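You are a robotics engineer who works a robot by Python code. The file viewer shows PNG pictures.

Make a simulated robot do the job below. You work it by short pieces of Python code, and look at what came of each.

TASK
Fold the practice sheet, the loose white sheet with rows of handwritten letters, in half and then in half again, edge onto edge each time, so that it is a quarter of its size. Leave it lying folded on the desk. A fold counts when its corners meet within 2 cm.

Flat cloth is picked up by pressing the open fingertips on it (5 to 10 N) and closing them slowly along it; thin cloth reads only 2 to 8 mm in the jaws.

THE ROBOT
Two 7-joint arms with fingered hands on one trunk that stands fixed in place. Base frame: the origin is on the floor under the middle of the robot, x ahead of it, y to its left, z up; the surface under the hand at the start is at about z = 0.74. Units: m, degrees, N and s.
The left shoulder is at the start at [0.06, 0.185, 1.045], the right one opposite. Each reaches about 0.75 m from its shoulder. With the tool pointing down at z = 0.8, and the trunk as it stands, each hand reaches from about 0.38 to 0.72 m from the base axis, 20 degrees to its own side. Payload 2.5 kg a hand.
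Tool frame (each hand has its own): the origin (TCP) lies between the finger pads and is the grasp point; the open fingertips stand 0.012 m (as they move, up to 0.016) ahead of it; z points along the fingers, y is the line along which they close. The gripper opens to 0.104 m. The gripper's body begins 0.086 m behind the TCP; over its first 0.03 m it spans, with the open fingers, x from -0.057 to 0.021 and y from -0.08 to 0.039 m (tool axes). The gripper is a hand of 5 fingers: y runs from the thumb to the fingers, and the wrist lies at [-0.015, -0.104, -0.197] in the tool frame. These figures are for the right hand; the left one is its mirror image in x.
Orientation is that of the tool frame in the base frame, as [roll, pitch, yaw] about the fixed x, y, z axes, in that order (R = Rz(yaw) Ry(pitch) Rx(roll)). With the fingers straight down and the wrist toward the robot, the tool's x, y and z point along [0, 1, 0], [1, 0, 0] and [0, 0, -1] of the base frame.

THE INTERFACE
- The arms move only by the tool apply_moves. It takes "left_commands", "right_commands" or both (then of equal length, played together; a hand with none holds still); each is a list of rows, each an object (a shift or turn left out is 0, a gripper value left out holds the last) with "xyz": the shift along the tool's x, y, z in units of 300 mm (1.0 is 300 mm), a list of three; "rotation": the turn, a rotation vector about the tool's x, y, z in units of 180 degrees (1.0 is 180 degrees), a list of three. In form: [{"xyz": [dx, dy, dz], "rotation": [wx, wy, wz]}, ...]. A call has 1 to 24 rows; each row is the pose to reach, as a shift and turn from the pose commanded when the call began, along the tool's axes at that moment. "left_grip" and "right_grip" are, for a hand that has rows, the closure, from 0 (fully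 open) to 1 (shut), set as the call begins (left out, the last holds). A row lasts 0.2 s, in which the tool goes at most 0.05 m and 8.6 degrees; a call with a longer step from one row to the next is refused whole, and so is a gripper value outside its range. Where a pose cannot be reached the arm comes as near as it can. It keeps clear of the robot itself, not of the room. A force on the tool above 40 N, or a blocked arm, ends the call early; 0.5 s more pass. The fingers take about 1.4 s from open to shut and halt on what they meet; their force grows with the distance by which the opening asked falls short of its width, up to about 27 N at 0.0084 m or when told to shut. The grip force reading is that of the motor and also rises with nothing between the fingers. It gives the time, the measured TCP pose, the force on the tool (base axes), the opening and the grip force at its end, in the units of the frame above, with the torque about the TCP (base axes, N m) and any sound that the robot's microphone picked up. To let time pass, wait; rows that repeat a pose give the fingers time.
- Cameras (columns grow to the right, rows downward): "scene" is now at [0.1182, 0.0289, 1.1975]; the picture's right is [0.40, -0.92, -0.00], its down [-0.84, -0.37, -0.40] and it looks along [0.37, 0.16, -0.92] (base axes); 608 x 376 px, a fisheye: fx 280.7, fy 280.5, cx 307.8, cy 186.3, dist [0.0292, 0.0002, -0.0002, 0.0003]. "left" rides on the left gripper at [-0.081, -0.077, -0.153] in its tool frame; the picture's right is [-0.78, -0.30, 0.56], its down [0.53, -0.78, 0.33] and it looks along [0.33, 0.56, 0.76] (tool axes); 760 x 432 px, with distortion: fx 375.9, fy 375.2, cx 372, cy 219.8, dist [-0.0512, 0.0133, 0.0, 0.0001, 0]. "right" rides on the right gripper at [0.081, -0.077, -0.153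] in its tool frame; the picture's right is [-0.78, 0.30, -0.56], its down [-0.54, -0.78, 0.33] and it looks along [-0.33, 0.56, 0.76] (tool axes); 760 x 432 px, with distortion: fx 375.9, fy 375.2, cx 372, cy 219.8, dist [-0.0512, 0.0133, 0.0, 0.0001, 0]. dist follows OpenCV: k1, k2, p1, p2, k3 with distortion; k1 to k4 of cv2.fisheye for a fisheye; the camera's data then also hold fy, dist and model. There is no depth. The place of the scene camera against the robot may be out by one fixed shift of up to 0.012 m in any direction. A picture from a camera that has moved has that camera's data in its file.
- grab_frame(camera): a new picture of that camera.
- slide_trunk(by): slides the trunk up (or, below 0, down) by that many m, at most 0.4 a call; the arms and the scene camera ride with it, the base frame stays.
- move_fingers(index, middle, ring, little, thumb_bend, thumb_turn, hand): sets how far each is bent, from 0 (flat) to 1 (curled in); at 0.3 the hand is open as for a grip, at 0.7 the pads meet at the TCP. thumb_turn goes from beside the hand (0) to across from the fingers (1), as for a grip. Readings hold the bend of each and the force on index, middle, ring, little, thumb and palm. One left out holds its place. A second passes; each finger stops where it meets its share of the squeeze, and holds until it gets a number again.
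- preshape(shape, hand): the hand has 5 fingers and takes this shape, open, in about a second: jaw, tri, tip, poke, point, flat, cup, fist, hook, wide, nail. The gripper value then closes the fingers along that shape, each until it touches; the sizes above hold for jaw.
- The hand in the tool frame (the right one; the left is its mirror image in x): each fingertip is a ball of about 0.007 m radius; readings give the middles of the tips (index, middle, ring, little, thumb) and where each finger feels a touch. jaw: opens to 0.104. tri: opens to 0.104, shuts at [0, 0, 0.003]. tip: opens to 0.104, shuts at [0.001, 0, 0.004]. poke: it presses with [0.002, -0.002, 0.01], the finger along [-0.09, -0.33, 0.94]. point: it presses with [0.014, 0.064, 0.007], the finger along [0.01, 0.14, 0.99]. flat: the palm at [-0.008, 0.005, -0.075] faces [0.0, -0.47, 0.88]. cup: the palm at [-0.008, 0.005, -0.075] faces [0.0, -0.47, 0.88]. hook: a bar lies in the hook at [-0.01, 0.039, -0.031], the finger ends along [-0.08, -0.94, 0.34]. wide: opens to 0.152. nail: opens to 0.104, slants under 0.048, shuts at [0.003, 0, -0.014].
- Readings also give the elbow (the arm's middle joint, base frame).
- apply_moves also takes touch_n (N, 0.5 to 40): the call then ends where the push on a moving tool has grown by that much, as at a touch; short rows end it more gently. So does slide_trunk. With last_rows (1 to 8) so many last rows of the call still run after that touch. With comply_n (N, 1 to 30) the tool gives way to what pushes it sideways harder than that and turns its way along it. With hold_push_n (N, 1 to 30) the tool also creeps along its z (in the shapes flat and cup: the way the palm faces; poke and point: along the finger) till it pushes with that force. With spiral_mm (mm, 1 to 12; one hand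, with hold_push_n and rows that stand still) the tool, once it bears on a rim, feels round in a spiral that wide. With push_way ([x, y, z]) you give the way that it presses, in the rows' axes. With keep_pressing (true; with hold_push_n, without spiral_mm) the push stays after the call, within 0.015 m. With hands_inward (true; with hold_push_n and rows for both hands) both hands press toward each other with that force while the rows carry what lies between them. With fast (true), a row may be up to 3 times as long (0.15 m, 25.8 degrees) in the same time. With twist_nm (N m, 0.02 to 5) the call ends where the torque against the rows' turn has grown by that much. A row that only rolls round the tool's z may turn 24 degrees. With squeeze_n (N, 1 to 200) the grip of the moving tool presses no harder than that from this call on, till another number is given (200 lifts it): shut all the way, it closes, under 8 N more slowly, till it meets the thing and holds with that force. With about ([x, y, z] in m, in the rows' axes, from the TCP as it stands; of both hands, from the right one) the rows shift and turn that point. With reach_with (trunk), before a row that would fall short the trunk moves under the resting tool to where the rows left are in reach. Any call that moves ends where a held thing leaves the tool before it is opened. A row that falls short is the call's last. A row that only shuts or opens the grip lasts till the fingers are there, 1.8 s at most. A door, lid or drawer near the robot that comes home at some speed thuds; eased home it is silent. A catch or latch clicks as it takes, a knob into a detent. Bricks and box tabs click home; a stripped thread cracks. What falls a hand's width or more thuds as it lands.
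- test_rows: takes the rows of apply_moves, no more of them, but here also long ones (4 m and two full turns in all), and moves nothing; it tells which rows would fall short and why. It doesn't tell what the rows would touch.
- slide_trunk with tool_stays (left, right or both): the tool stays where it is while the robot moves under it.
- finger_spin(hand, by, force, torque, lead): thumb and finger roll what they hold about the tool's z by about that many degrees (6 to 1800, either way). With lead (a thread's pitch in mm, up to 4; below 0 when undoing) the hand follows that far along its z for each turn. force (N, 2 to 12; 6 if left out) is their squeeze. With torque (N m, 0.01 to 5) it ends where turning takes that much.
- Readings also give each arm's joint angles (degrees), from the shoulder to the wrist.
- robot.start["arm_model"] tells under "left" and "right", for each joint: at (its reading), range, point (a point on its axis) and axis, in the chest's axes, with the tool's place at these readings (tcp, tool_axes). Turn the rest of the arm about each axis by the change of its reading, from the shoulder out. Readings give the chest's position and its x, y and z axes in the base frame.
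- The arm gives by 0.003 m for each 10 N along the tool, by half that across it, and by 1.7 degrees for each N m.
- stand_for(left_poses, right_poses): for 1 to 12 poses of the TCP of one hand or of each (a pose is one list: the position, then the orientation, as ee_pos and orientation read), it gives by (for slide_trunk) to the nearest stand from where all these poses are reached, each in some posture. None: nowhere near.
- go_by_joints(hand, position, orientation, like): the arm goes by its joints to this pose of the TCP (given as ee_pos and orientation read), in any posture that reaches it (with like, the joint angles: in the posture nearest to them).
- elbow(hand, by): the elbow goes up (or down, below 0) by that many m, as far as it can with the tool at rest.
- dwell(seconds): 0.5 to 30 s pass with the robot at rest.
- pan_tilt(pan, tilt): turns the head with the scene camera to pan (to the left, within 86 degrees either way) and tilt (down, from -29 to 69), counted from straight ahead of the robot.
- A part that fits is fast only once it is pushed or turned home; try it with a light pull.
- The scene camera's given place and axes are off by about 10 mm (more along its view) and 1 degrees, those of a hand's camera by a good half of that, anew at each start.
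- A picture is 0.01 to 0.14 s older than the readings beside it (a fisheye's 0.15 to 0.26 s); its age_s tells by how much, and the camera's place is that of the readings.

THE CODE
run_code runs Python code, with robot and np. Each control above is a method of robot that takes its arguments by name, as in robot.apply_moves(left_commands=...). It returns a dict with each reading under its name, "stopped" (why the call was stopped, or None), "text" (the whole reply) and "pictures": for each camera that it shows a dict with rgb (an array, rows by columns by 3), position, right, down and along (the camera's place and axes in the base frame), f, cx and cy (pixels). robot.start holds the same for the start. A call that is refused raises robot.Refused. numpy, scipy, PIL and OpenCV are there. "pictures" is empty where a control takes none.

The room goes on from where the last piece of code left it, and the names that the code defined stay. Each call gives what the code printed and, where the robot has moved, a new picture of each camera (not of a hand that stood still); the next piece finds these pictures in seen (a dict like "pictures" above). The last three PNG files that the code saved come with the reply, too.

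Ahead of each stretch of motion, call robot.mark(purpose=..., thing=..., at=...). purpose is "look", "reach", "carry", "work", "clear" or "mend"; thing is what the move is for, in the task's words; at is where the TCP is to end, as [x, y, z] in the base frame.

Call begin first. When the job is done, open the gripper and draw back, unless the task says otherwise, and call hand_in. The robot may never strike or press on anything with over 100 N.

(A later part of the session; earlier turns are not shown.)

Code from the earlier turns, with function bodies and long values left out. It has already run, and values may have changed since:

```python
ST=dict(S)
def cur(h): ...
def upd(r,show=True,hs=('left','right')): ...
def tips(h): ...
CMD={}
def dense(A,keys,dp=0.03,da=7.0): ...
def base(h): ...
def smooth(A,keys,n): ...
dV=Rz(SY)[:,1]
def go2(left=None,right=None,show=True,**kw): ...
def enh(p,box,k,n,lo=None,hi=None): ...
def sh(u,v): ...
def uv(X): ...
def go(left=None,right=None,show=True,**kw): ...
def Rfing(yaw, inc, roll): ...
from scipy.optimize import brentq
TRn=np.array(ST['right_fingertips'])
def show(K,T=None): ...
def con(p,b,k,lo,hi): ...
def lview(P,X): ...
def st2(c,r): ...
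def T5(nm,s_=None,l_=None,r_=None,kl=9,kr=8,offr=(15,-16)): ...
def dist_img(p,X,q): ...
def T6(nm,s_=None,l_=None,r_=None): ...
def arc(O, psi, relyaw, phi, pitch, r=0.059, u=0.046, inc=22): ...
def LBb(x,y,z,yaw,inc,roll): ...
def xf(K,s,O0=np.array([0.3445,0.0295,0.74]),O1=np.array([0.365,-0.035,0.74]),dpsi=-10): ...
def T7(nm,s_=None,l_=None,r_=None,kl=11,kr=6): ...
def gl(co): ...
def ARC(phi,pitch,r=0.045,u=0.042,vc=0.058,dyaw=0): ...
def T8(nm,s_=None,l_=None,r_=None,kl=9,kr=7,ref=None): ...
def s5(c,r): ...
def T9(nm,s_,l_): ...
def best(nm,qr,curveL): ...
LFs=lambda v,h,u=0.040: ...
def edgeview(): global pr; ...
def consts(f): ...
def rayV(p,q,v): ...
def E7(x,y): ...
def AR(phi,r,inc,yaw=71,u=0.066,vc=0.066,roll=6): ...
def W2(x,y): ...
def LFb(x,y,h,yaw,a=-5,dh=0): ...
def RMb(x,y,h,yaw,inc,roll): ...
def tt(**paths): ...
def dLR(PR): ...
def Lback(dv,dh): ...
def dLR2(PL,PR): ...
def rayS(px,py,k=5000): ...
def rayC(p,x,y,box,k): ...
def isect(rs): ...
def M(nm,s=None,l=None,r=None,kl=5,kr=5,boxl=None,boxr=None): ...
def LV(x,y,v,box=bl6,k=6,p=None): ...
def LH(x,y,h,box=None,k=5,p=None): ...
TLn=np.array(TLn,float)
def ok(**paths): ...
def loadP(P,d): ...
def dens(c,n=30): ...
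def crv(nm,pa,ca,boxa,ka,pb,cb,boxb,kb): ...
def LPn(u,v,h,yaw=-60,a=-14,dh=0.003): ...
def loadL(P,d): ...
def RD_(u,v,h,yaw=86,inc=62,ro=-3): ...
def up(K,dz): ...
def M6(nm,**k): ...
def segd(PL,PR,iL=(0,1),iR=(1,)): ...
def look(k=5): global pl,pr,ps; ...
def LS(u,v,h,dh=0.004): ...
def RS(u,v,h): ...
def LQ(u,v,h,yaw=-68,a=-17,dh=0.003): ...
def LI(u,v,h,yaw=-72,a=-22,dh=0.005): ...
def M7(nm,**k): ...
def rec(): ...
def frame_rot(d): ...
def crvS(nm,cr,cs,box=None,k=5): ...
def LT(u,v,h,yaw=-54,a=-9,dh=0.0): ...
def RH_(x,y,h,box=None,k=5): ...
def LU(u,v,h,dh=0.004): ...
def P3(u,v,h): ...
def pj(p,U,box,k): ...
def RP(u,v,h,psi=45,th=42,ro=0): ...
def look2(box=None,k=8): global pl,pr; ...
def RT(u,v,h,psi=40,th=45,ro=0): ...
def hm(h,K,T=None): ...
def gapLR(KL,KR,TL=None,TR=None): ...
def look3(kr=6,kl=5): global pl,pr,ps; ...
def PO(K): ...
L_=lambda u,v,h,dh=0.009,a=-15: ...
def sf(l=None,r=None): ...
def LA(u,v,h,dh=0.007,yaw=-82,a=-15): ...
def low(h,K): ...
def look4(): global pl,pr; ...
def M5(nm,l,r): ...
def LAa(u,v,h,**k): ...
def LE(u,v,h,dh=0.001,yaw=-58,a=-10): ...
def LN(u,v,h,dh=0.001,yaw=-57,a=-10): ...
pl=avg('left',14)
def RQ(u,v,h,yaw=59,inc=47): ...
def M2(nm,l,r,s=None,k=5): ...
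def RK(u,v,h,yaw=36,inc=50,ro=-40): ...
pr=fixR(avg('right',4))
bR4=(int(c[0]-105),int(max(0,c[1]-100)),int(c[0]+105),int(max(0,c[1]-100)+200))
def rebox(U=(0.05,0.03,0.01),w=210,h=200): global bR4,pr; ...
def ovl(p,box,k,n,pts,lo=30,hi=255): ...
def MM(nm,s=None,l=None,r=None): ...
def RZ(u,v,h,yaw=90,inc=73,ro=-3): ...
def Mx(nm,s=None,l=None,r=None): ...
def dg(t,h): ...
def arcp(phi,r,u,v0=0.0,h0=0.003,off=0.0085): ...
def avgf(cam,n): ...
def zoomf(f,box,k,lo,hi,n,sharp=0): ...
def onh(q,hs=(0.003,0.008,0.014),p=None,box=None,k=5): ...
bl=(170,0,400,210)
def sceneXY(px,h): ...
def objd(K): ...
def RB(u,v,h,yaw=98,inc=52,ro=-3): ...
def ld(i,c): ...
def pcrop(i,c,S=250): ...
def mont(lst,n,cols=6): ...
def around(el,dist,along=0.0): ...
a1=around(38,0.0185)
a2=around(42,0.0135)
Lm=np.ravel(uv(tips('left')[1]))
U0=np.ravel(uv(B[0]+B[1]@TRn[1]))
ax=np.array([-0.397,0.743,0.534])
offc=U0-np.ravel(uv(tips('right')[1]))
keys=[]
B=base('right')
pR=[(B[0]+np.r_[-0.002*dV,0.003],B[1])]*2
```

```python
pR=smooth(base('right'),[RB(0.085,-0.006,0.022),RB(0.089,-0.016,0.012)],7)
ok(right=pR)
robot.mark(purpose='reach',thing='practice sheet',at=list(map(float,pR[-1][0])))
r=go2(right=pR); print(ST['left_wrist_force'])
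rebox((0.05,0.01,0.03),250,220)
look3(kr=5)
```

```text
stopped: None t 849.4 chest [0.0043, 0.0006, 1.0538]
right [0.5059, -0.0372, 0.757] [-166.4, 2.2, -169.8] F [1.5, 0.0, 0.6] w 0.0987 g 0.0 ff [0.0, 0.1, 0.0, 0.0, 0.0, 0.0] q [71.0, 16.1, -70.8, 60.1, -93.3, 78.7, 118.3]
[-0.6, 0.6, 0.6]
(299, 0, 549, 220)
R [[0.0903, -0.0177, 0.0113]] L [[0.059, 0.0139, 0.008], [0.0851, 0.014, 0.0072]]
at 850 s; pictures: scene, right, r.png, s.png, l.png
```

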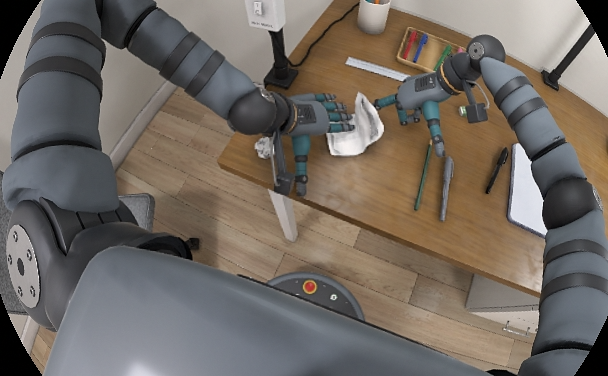

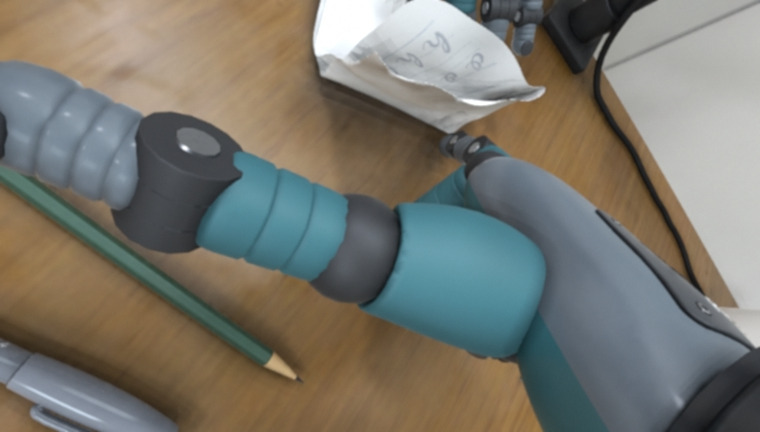

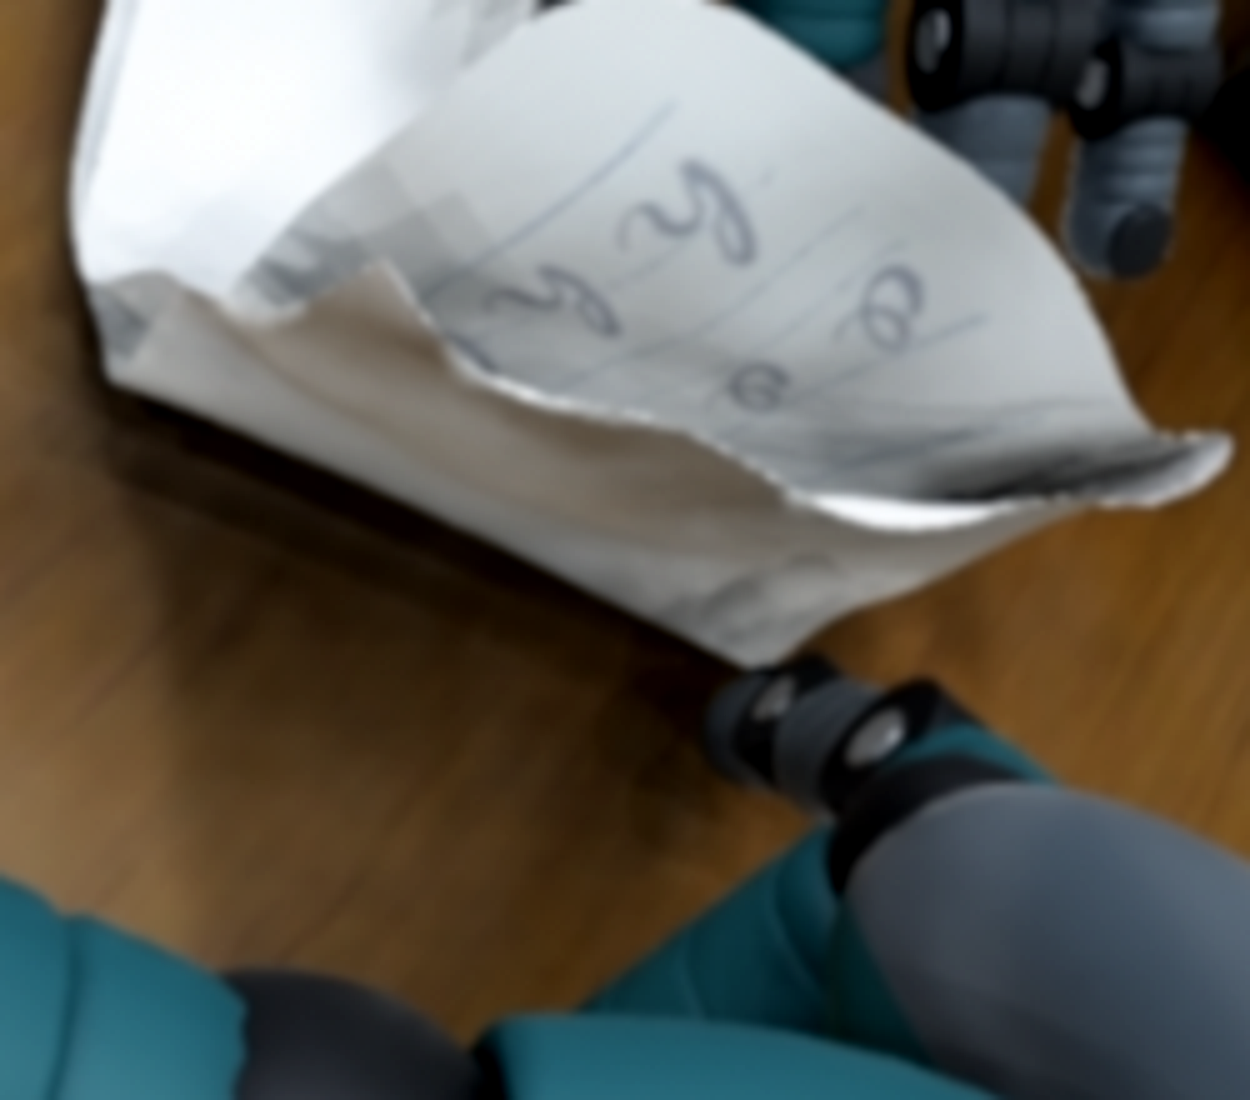

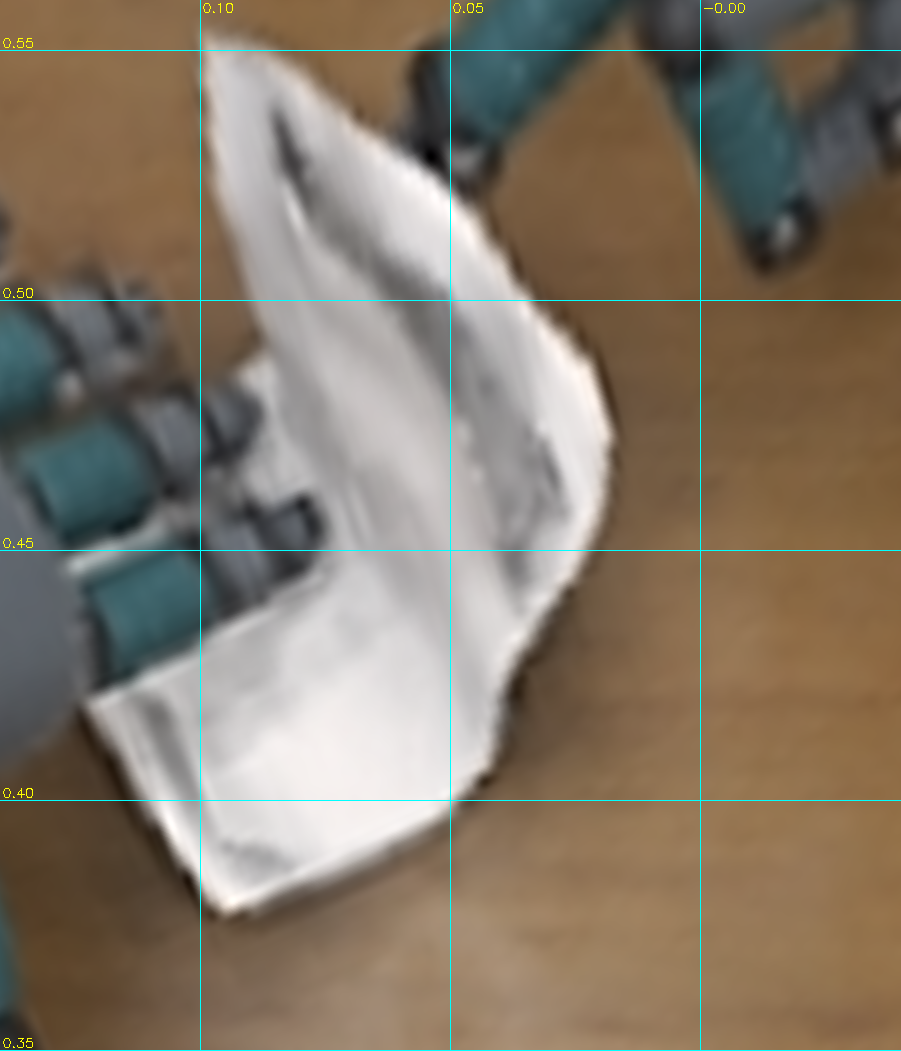

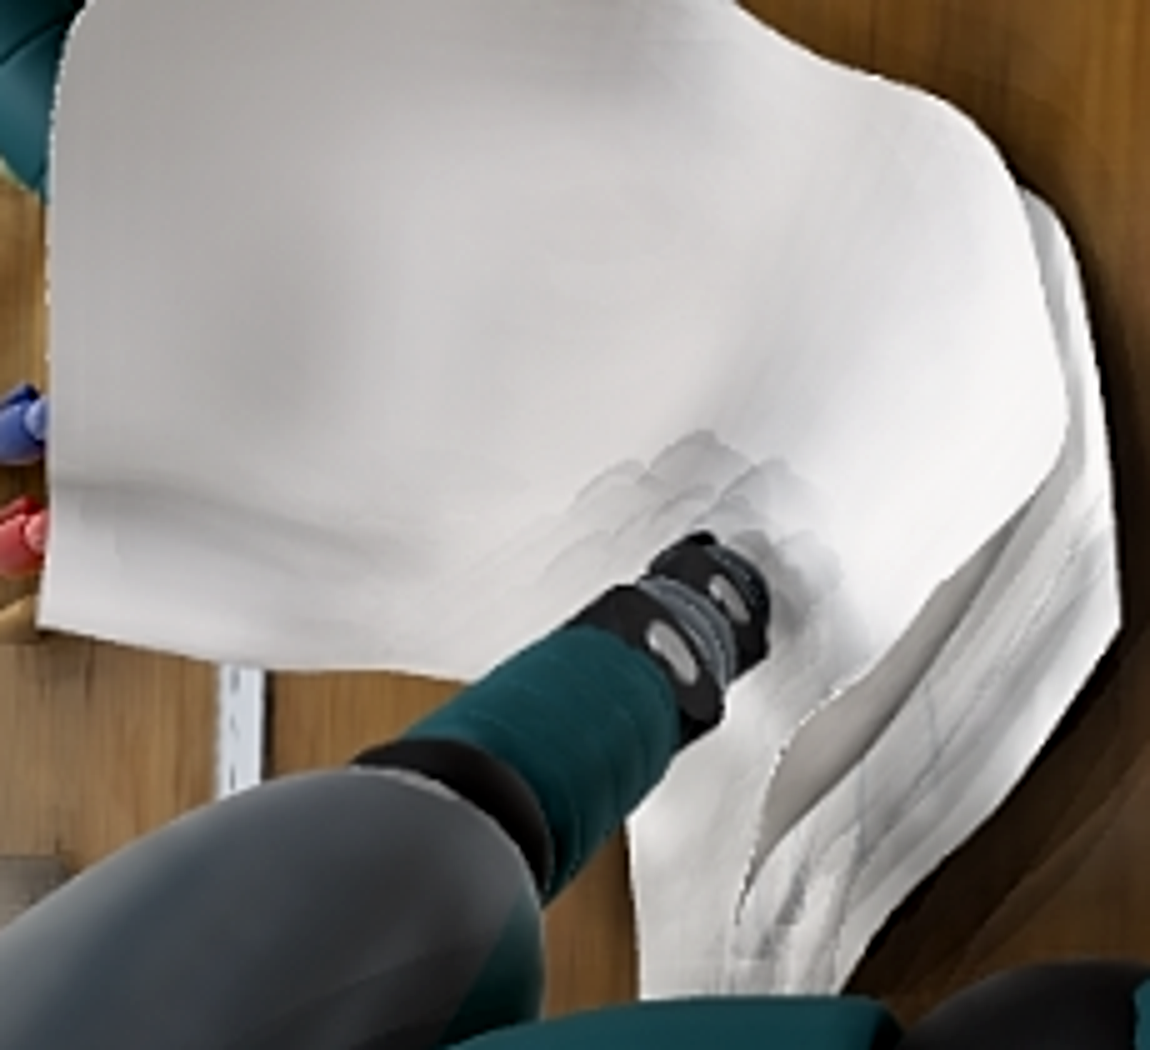

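```python
for nm,q in dict(hf=(750,668),hm=(430,518),hn=(113,383)).items(): print(nm,onh(q,(0.002,0.006,0.01,0.014)))
Mx('LR',s=(228,915),l=(1120,622)); Mx('CL',s=(205,32),r=(1232,445),l=(40,626)); Mx('LL',s=(612,440),r=(385,260)); Mx('LL',s=(592,368),r=(385,260))
Mx('O',s=(272,350),r=(750,668))
crvS('far edge',[(750,668),(790,655),(850,612),(920,580),(1000,540),(1090,505),(1170,500)],[(290,420),(272,350),(250,290),(228,220),(212,140),(205,32)],bR4,5)
print(np.round(uv(CMD['left'][0]+CMD['left'][1]@TLn[0]),4),np.round(uv(CMD['left'][0]+CMD['left'][1]@TLn[1]),4),ST['left_fingertips'][:2])
```

```text
hf [[96, -1, 2], [92, -4, 6], [89, -6, 10], [86, -9, 14]]
hm [[44, -1, 2], [42, -3, 6], [40, -6, 10], [38, -9, 14]]
hn [[2, -2, 2], [1, -5, 6], [0, -7, 10], [-1, -10, 14]]
LR [-0.0113, 0.0644, 0.0187] [0.0002, 0.0002]
CL [0.0953, 0.0001, 0.0713] [0.0021, 0.0005, 0.002]
LL [0.0008, -0.0265, 0.0674] [0.0004, 0.0004]
LL [0.0042, -0.0274, 0.0719] [0.0047, 0.0047]
O [0.0934, -0.0018, 0.0027] [0.0012, 0.0012]
far edge [[0.0944, -0.0018, 0.0034, 0.0], [0.0963, -0.0012, 0.0089, 0.0], [0.0957, 0.0005, 0.0199, 0.0], [0.0971, 0.0014, 0.0301, 0.0], [0.0972, 0.0017, 0.0422, 0.0], [0.0975, 0.001, 0.0545, 0.0], [0.1, -0.0011, 0.0629, 0.0]]
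[[0.0593 0.0163 0.0069]] [[0.0851 0.0158 0.0074]] [[-0.0123, 0.0994, -0.0285], [0.0107, 0.1062, -0.0183]]
at 850 s; pictures: none, as the robot has not moved
```

```python
print(ST['right_bend'],np.round(TRn,4).tolist())
TRF=TLn*np.array([-1,1,1])
def RF(u,v,h,yaw=95,inc=35,dh=0.0,T=None):
    # flat right hand: middle tip at (u,v,h), index tip dh higher
    T=TRF if T is None else T
    f=lambda ro:(Rfing(yaw,inc,ro)@(T[0]-T[1]))[2]-dh
    ro=brentq(f,-45,45); R=Rfing(yaw,inc,ro); return (np.r_[sh(u,v),0.74+h]-R@T[1],R)
def lowT(h,K,T):
    A,r=hm(h,K,T); m=(A[:,0]>0.272)&(r>0.0091); return round(float((A[m,2]-r[m]).min()-0.74),3)
for yaw in (88,95,102,108):
    for inc in (33,40):
        K=RF(0.084,-0.003,0.006,yaw,inc)
        keys=[RB(0.08,-0.05,0.05),RF(0.07,-0.05,0.09,yaw,inc),RF(0.07,0.01,0.07,yaw,inc),RF(0.075,-0.04,0.006,yaw,inc),K,RF(0.075,-0.07,0.008,yaw,inc),RF(0.035,-0.06,0.008,yaw,inc)]
        pth=dense(base('right'),keys,dp=0.049,da=8.5)
        print(yaw,inc,len(pth),(uv(np.array([K[0]+K[1]@t for t in TRF]))*1000).round().astype(int).tolist(),lowT('right',K,TRF),tt(right=pth[:24])[:80])
```

```text
[1.0, 0.0, 0.95, 0.96, 0.0, 0.04] [[0.0114, 0.0908, -0.0189], [-0.0103, 0.1066, -0.0193], [-0.0321, 0.0929, -0.0184], [-0.0531, 0.0749, -0.0347], [0.1074, -0.0434, -0.0881]]
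88 33 13 [[58, -3, 6], [84, -3, 6], [100, -15, 19], [108, -42, 37], [-89, -110, 22]] 0.017 every row is in reach
88 40 13 [[58, -4, 6], [84, -3, 6], [101, -12, 20], [110, -35, 43], [-82, -116, 37]] 0.032 every row is in reach
95 33 14 [[58, -6, 6], [84, -3, 6], [101, -13, 19], [113, -39, 37], [-74, -130, 22]] 0.017 every row is in reach
95 40 14 [[59, -7, 6], [84, -3, 6], [102, -10, 20], [114, -32, 43], [-67, -136, 37]] 0.032 every row is in reach
102 33 14 [[59, -9, 6], [84, -3, 6], [102, -11, 19], [117, -35, 37], [-58, -148, 22]] 0.017 every row is in reach
102 40 14 [[59, -11, 6], [84, -3, 6], [102, -8, 20], [117, -28, 43], [-50, -153, 37]] 0.032 every row is in reach
108 33 15 [[60, -12, 6], [84, -3, 6], [103, -9, 19], [120, -31, 37], [-42, -162, 22]] 0.017 right hand would fall short: row 14 (row 14: the arm is stretched; short by 0.03
108 40 15 [[60, -13, 6], [84, -3, 6], [103, -6, 20], [120, -25, 43], [-34, -166, 37]] 0.032 every row is in reach
at 850 s; pictures: scene
```

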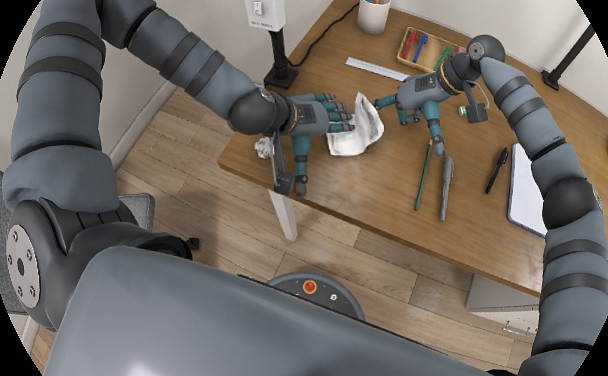

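```python
import time, inspect
look3(kr=5)
print(ST['right_fingertips'], ST['left_fingertips'])
print({k:v for k,v in ST.items() if 'bend' in k or 'joint' in k})
```

```text
R [[0.0903, -0.0177, 0.0113]] L [[0.059, 0.0139, 0.008], [0.0851, 0.014, 0.0072]]
[[0.0051, -0.0054, -0.0582], [-0.0115, 0.1062, -0.0194], [-0.024, -0.0145, -0.0539], [-0.0337, -0.0125, -0.0596], [0.1068, -0.0446, -0.0885]] [[-0.0123, 0.0994, -0.0285], [0.0107, 0.1062, -0.0183], [0.033, 0.0983, -0.0242], [0.0552, 0.0763, -0.0371], [-0.1062, -0.0473, -0.0838]]
{'left_bend': [0.0, 0.0, 0.0, 0.0, 0.01, 0.05], 'left_joint angles': [-66.8, 137.9, 29.9, 129.8, 20.4, -46.4, 68.6], 'right_bend': [1.0, 0.0, 0.95, 0.96, 0.0, 0.04], 'right_joint angles': [71.0, 16.1, -70.8, 60.1, -93.3, 78.7, 118.3], "right joints allow a turn about the tool's z of": [40.0, -20.0], "left joints allow a turn about the tool's z of": [20.0, -10.0]}
at 850 s; pictures: r.png, s.png, l.png
```

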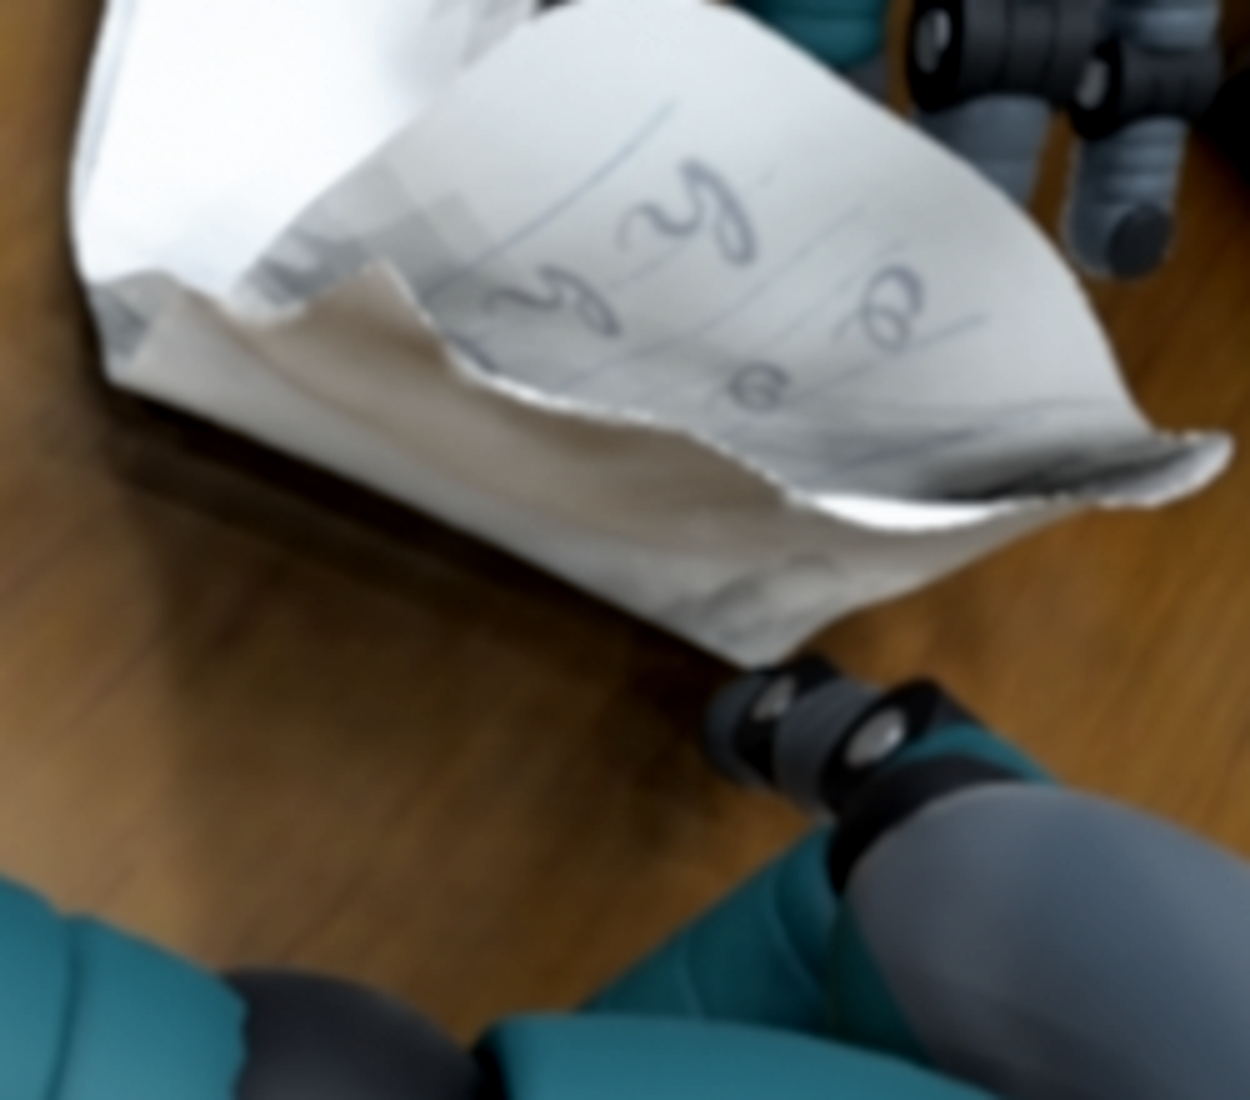

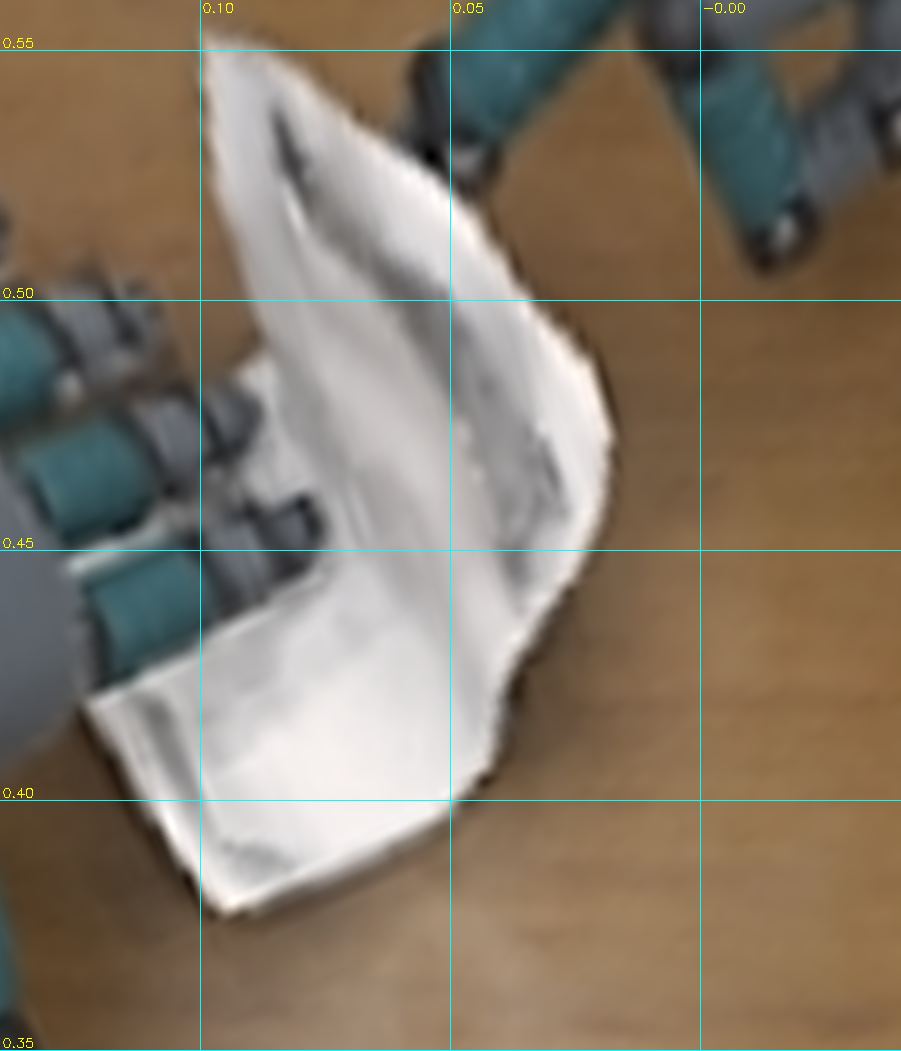

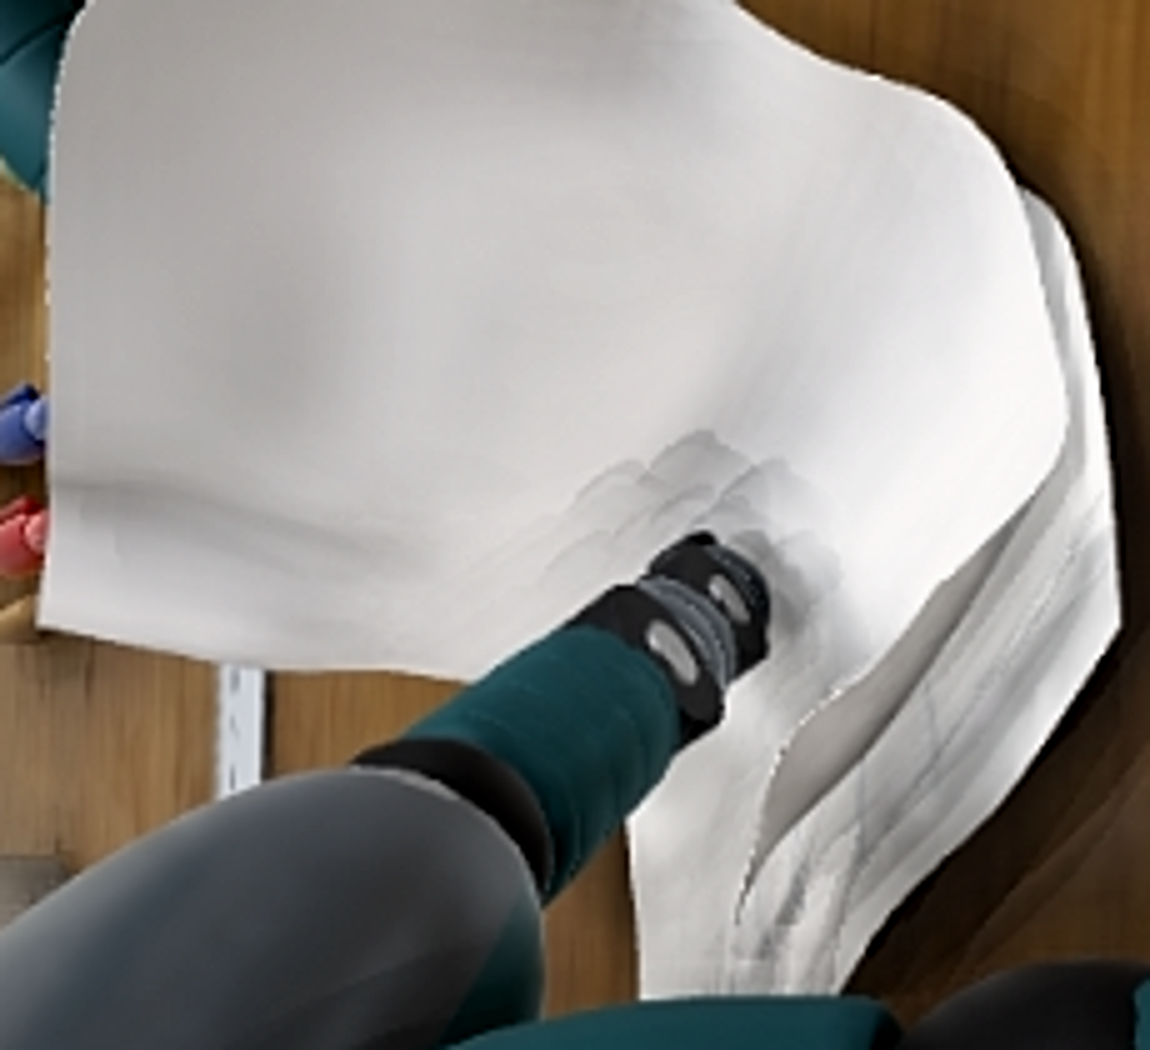

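```python
print(TRF, TRn, TLn)
A=cur('right')
for K in [RB(0.085,-0.05,0.03),RB(0.075,-0.06,0.07),RF(0.075,-0.055,0.085,95,40),RF(0.075,0.012,0.09,95,40)]:
    show(K,TRF); print(lowT('right',K,TRF),objd(K),gapLR(cur('left'),K,TLn,TRF))
```

```text
[[ 0.0118  0.0976 -0.0267]
 [-0.0114  0.1049 -0.0179]
 [-0.0336  0.0985 -0.0239]
 [-0.0552  0.0763 -0.0371]
 [ 0.1072 -0.0462 -0.0857]] [[ 0.0114  0.0908 -0.0189]
 [-0.0103  0.1066 -0.0193]
 [-0.0321  0.0929 -0.0184]
 [-0.0531  0.0749 -0.0347]
 [ 0.1074 -0.0434 -0.0881]] [[-0.0118  0.0976 -0.0267]
 [ 0.0114  0.1049 -0.0179]
 [ 0.0336  0.0985 -0.0239]
 [ 0.0552  0.0763 -0.0371]
 [-0.1072 -0.0462 -0.0857]]
[[0.0615, -0.0493, 0.0386], [0.0854, -0.0522, 0.0291], [0.1046, -0.064, 0.0371], [0.1184, -0.0883, 0.0558], [-0.0724, -0.1363, 0.1265]]
0.083 {'eraser': 0.095, 'ball2': 0.228, 'tray1': 0.154, 'tray2': 0.109, 'tray3': 0.116} (np.float64(0.0531), [0.086, 0.015, 0.007], [0.085, -0.052, 0.029])
[[0.0515, -0.0593, 0.0786], [0.0754, -0.0622, 0.0691], [0.0946, -0.074, 0.0771], [0.1084, -0.0983, 0.0958], [-0.0824, -0.1463, 0.1665]]
0.123 {'eraser': 0.114, 'ball2': 0.231, 'tray1': 0.179, 'tray2': 0.133, 'tray3': 0.131} (np.float64(0.0818), [0.086, 0.015, 0.007], [0.075, -0.062, 0.069])
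[[0.0495, -0.0595, 0.085], [0.075, -0.055, 0.085], [0.0926, -0.0622, 0.0995], [0.1052, -0.084, 0.1218], [-0.0764, -0.1877, 0.1161]]
0.111 {'eraser': 0.122, 'ball2': 0.232, 'tray1': 0.167, 'tray2': 0.128, 'tray3': 0.136} (np.float64(0.0868), [0.102, 0.025, 0.022], [0.075, -0.055, 0.085])
[[0.0495, 0.0075, 0.09], [0.075, 0.012, 0.09], [0.0926, 0.0048, 0.1045], [0.1052, -0.017, 0.1268], [-0.0764, -0.1207, 0.1211]]
0.116 {'eraser': 0.173, 'ball2': 0.292, 'tray1': 0.174, 'tray2': 0.162, 'tray3': 0.191} (np.float64(0.0384), [0.07, 0.081, 0.082], [0.075, 0.012, 0.09])
at 850 s; pictures: none, as the robot has not moved
```

```python
K1=RB(0.087,-0.045,0.028);K2=RF(0.075,-0.055,0.088,95,42)
path=smooth(base('right'),[K1,K2],7)
ok(right=path)
robot.mark(purpose='reach',thing='upright half of the practice sheet',at=list(K2[0]))
go2(right=path)
for i in range(4):
    r=upd(robot.move_fingers(index=0,middle=0,ring=0,little=0,hand='right'),show=False)
    print(ST['right_bend'],r['stopped'])
    if max(ST['right_bend'][:4])<0.02: break
print(ST['right_fingertips'])
rebox((0.05,0.0,0.03),w=230,h=210)
look3(kr=5)
```

```text
stopped: None t 851.4 chest [0.0042, 0.0003, 1.0538]
right [0.5456, -0.0679, 0.8219] [-171.9, 23.1, -153.0] F [-0.1, 1.0, -0.3] w 0.0987 g 0.3 ff [0.0, 0.1, 0.0, 0.1, 0.0, 0.0] q [70.9, 27.7, -61.8, 69.0, -86.5, 75.6, 90.8]
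[0.84, 0.0, 0.78, 0.83, 0.0, 0.04] None
[0.62, 0.0, 0.42, 0.53, 0.0, 0.04] None
[0.28, 0.0, 0.11, 0.07, 0.0, 0.04] None
[0.04, 0.0, 0.01, 0.0, 0.0, 0.04] None
[[0.0113, 0.093, -0.0224], [-0.0115, 0.1062, -0.0194], [-0.033, 0.0966, -0.0233], [-0.0535, 0.0768, -0.0379], [0.1068, -0.0446, -0.0885]]
(269, 0, 499, 210)
R [[0.0763, -0.0546, 0.09]] L [[0.0589, 0.0138, 0.0081], [0.0849, 0.0139, 0.0073]]
at 856 s; pictures: scene, right, r.png, s.png, l.png
```

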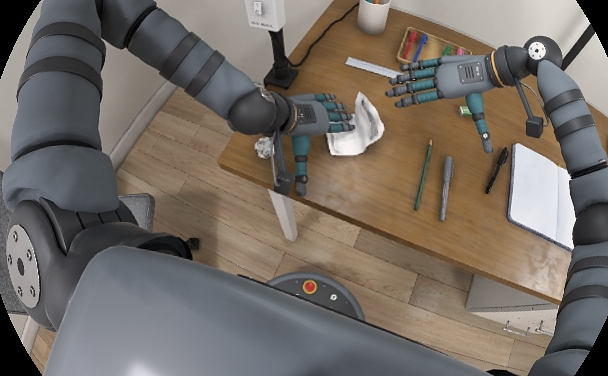

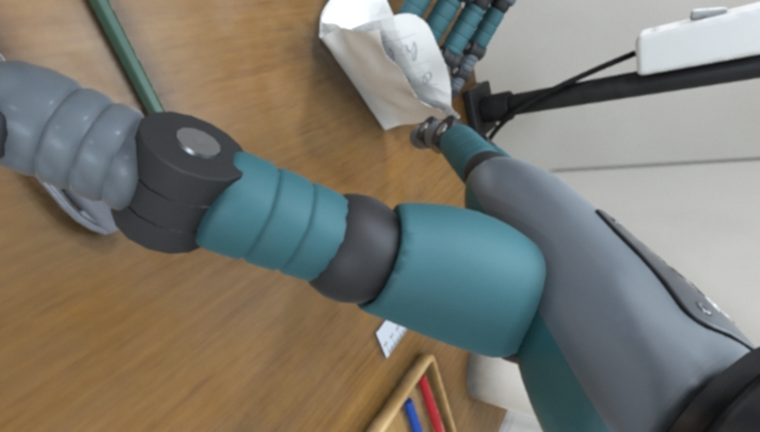

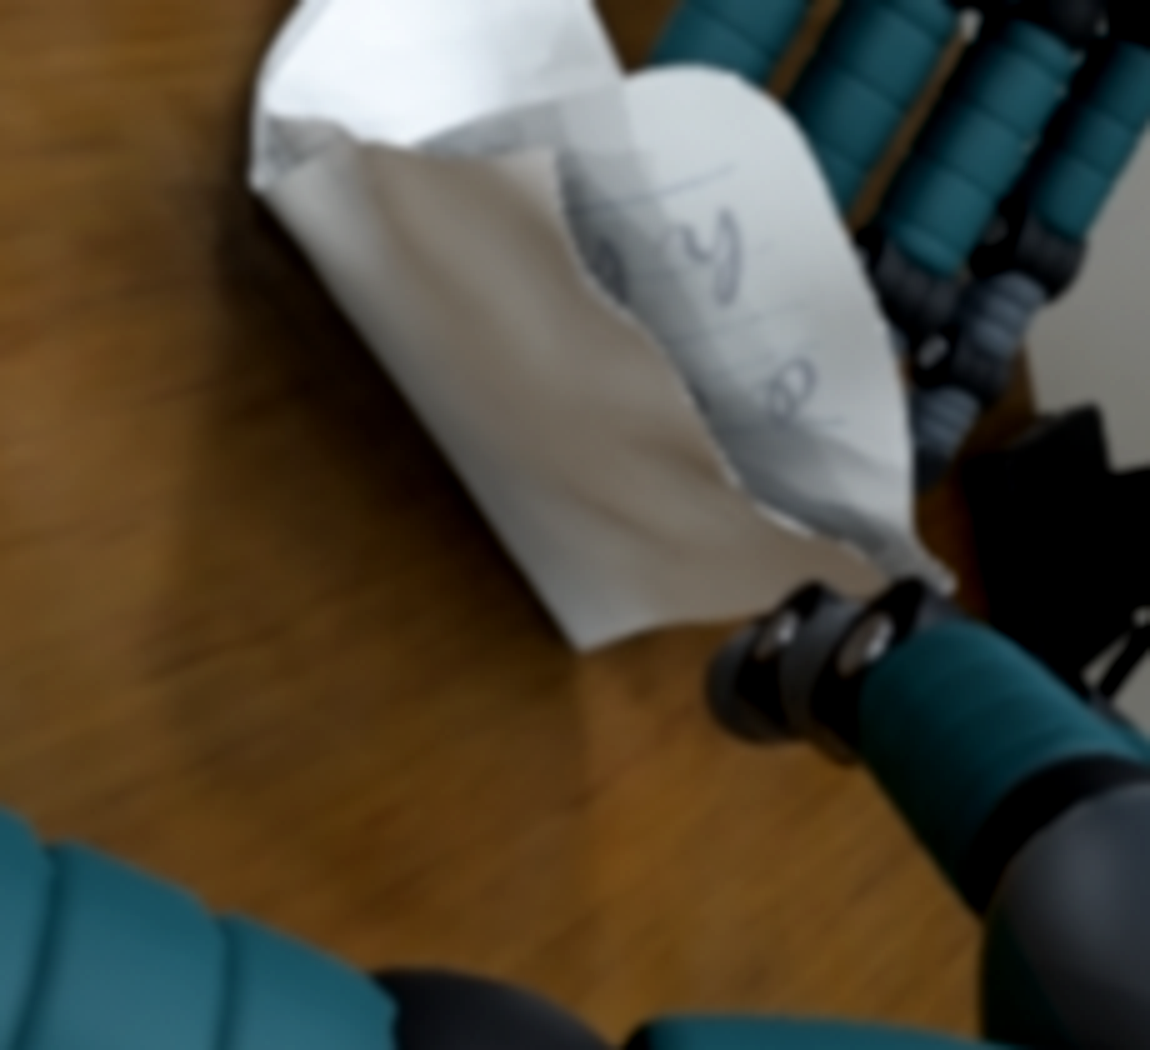

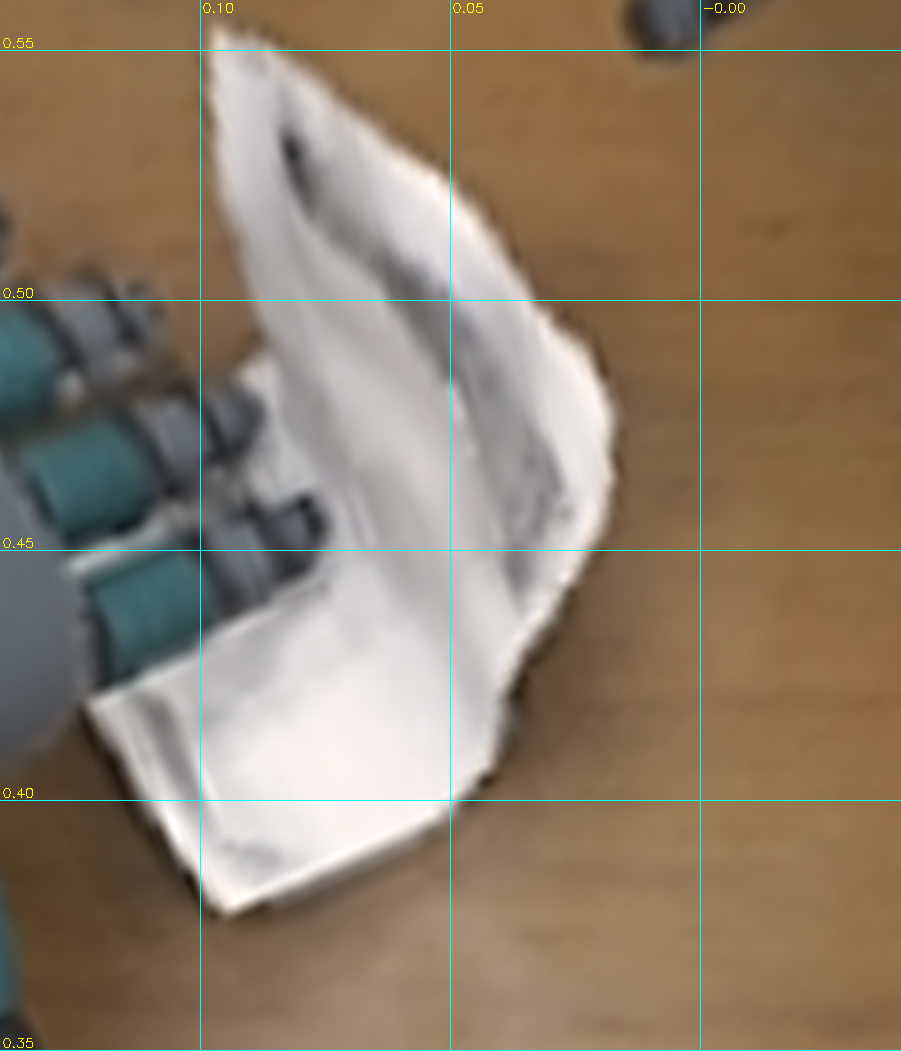

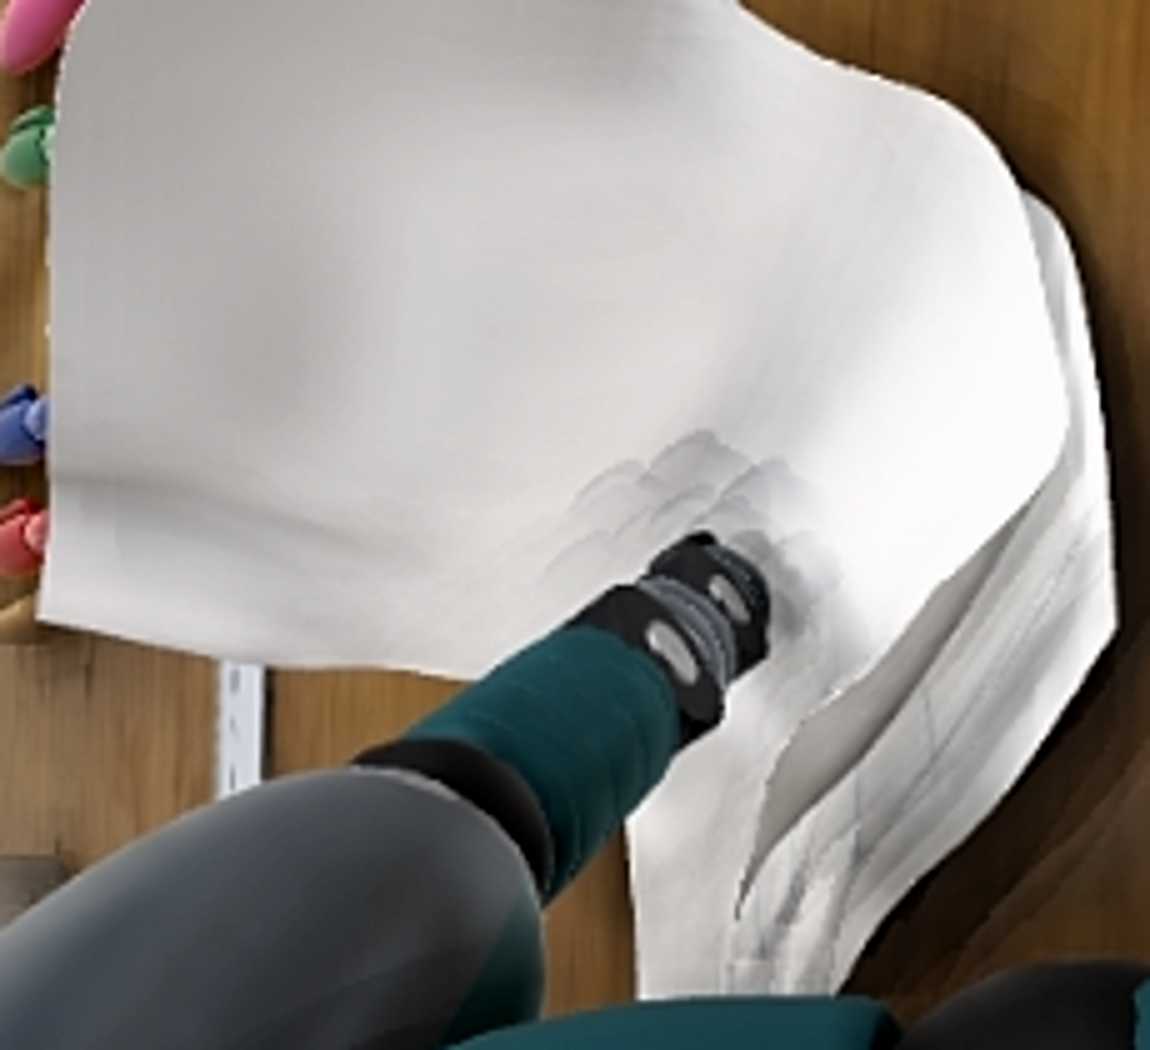

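```python
Mx('CL',s=(213,25),l=(38,620),r=(950,585))
enh(pl,(120,0,420,230),4,'l2.png',40,255)
print([ (U,pj(pl,U,(120,0,420,230),4)) for U in [(0.015,0.0,0.07),(0.015,0.01,0.07),(0.05,0,0.07),(0.05,0.01,0.07)]])
for q in [(700,65),(800,120),(870,290),(915,450)]:
    print(q,onh(q,(0.06,0.07,0.08)))
```

```text
CL [0.0942, -0.0007, 0.0717] [0.0011, 0.0001, 0.0012]
[((0.015, 0.0, 0.07), array([396.,  49.])), ((0.015, 0.01, 0.07), array([406., 121.])), ((0.05, 0, 0.07), array([316., 284.])), ((0.05, 0.01, 0.07), array([323., 351.]))]
(700, 65) [[20, 24, 60], [13, 7, 70], [6, -10, 80]]
(800, 120) [[40, 42, 60], [32, 23, 70], [23, 5, 80]]
(870, 290) [[68, 39, 60], [57, 20, 70], [46, 2, 80]]
(915, 450) [[92, 29, 60], [79, 12, 70], [67, -6, 80]]
at 856 s; pictures: l2.png
```

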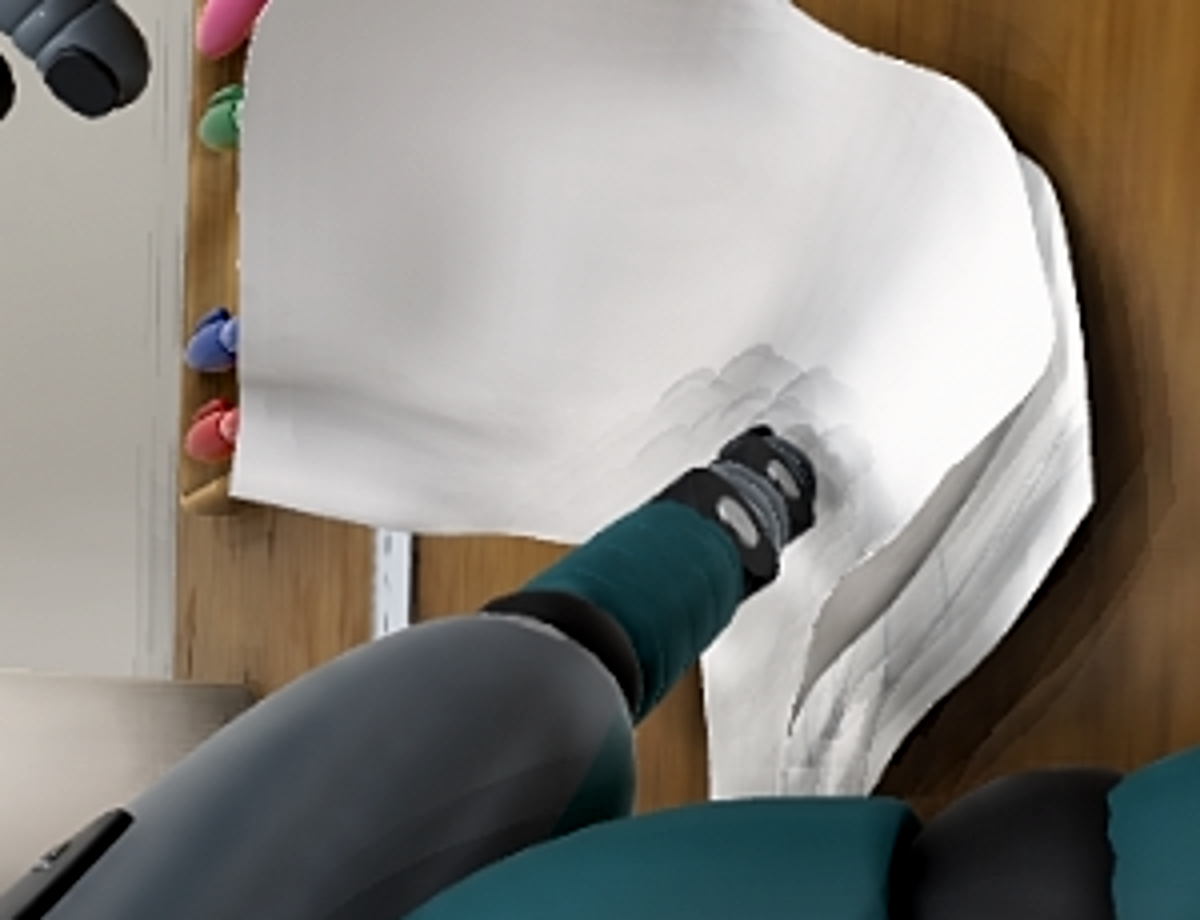

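```python
crv('edge',pr,[(760,90),(800,120),(835,200),(870,290),(900,370),(915,450),(925,540)],bR4,5,pl,[(232,495),(240,350),(240,200),(246,70),(268,0),(300,-60)],(120,0,420,230),4)
TRn=TRF.copy()
P0=cur('left')
for K in [RF(0.078,0.018,0.094,95,50),RF(0.078,0.022,0.066,95,52),RF(0.078,0.0,0.058,95,52),RF(0.078,-0.02,0.05,95,50),RF(0.078,-0.04,0.03,95,48),RF(0.080,-0.05,0.007,95,45)]:
    show(K,TRF); print(lowT('right',K,TRF),min(objd(K).values()),gapLR(P0,K,TLn,TRF)[0], tt(right=[K])[:40])
```

```text
edge [[0.014, -0.003, 0.0813, 0.0], [0.0206, 0.0, 0.0826, 0.0], [0.0326, 0.0015, 0.0814, 0.0], [0.0475, 0.0039, 0.079, 0.0], [0.0616, 0.0058, 0.0768, 0.0], [0.0733, 0.0034, 0.0748, 0.0], [0.0853, -0.0016, 0.0727, 0.0]]
[[0.0534, 0.01, 0.094], [0.078, 0.018, 0.094], [0.0953, 0.0166, 0.1103], [0.1091, 0.0019, 0.1373], [-0.0565, -0.1254, 0.1473]]
0.138 0.22 0.0333 every row is in reach
[[0.0537, 0.013, 0.066], [0.078, 0.022, 0.066], [0.0951, 0.022, 0.0826], [0.1091, 0.0091, 0.1104], [-0.0515, -0.1242, 0.1238]]
0.112 0.21 0.0228 every row is in reach
[[0.0537, -0.009, 0.058], [0.078, 0.0, 0.058], [0.0951, 0.0, 0.0746], [0.1091, -0.0129, 0.1024], [-0.0515, -0.1462, 0.1158]]
0.104 0.191 0.0307 every row is in reach
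[[0.0534, -0.028, 0.05], [0.078, -0.02, 0.05], [0.0953, -0.0214, 0.0663], [0.1091, -0.0361, 0.0933], [-0.0565, -0.1634, 0.1033]]
0.094 0.173 0.0379 every row is in reach
[[0.0531, -0.0471, 0.03], [0.078, -0.04, 0.03], [0.0955, -0.0427, 0.046], [0.1091, -0.0591, 0.0721], [-0.0609, -0.1808, 0.0788]]
0.072 0.146 0.0422 every row is in reach
[[0.0548, -0.056, 0.007], [0.08, -0.05, 0.007], [0.0976, -0.0546, 0.0225], [0.1109, -0.0732, 0.0472], [-0.0643, -0.1875, 0.0492]]
0.044 0.119 0.0476 every row is in reach
at 856 s; pictures: scene
```

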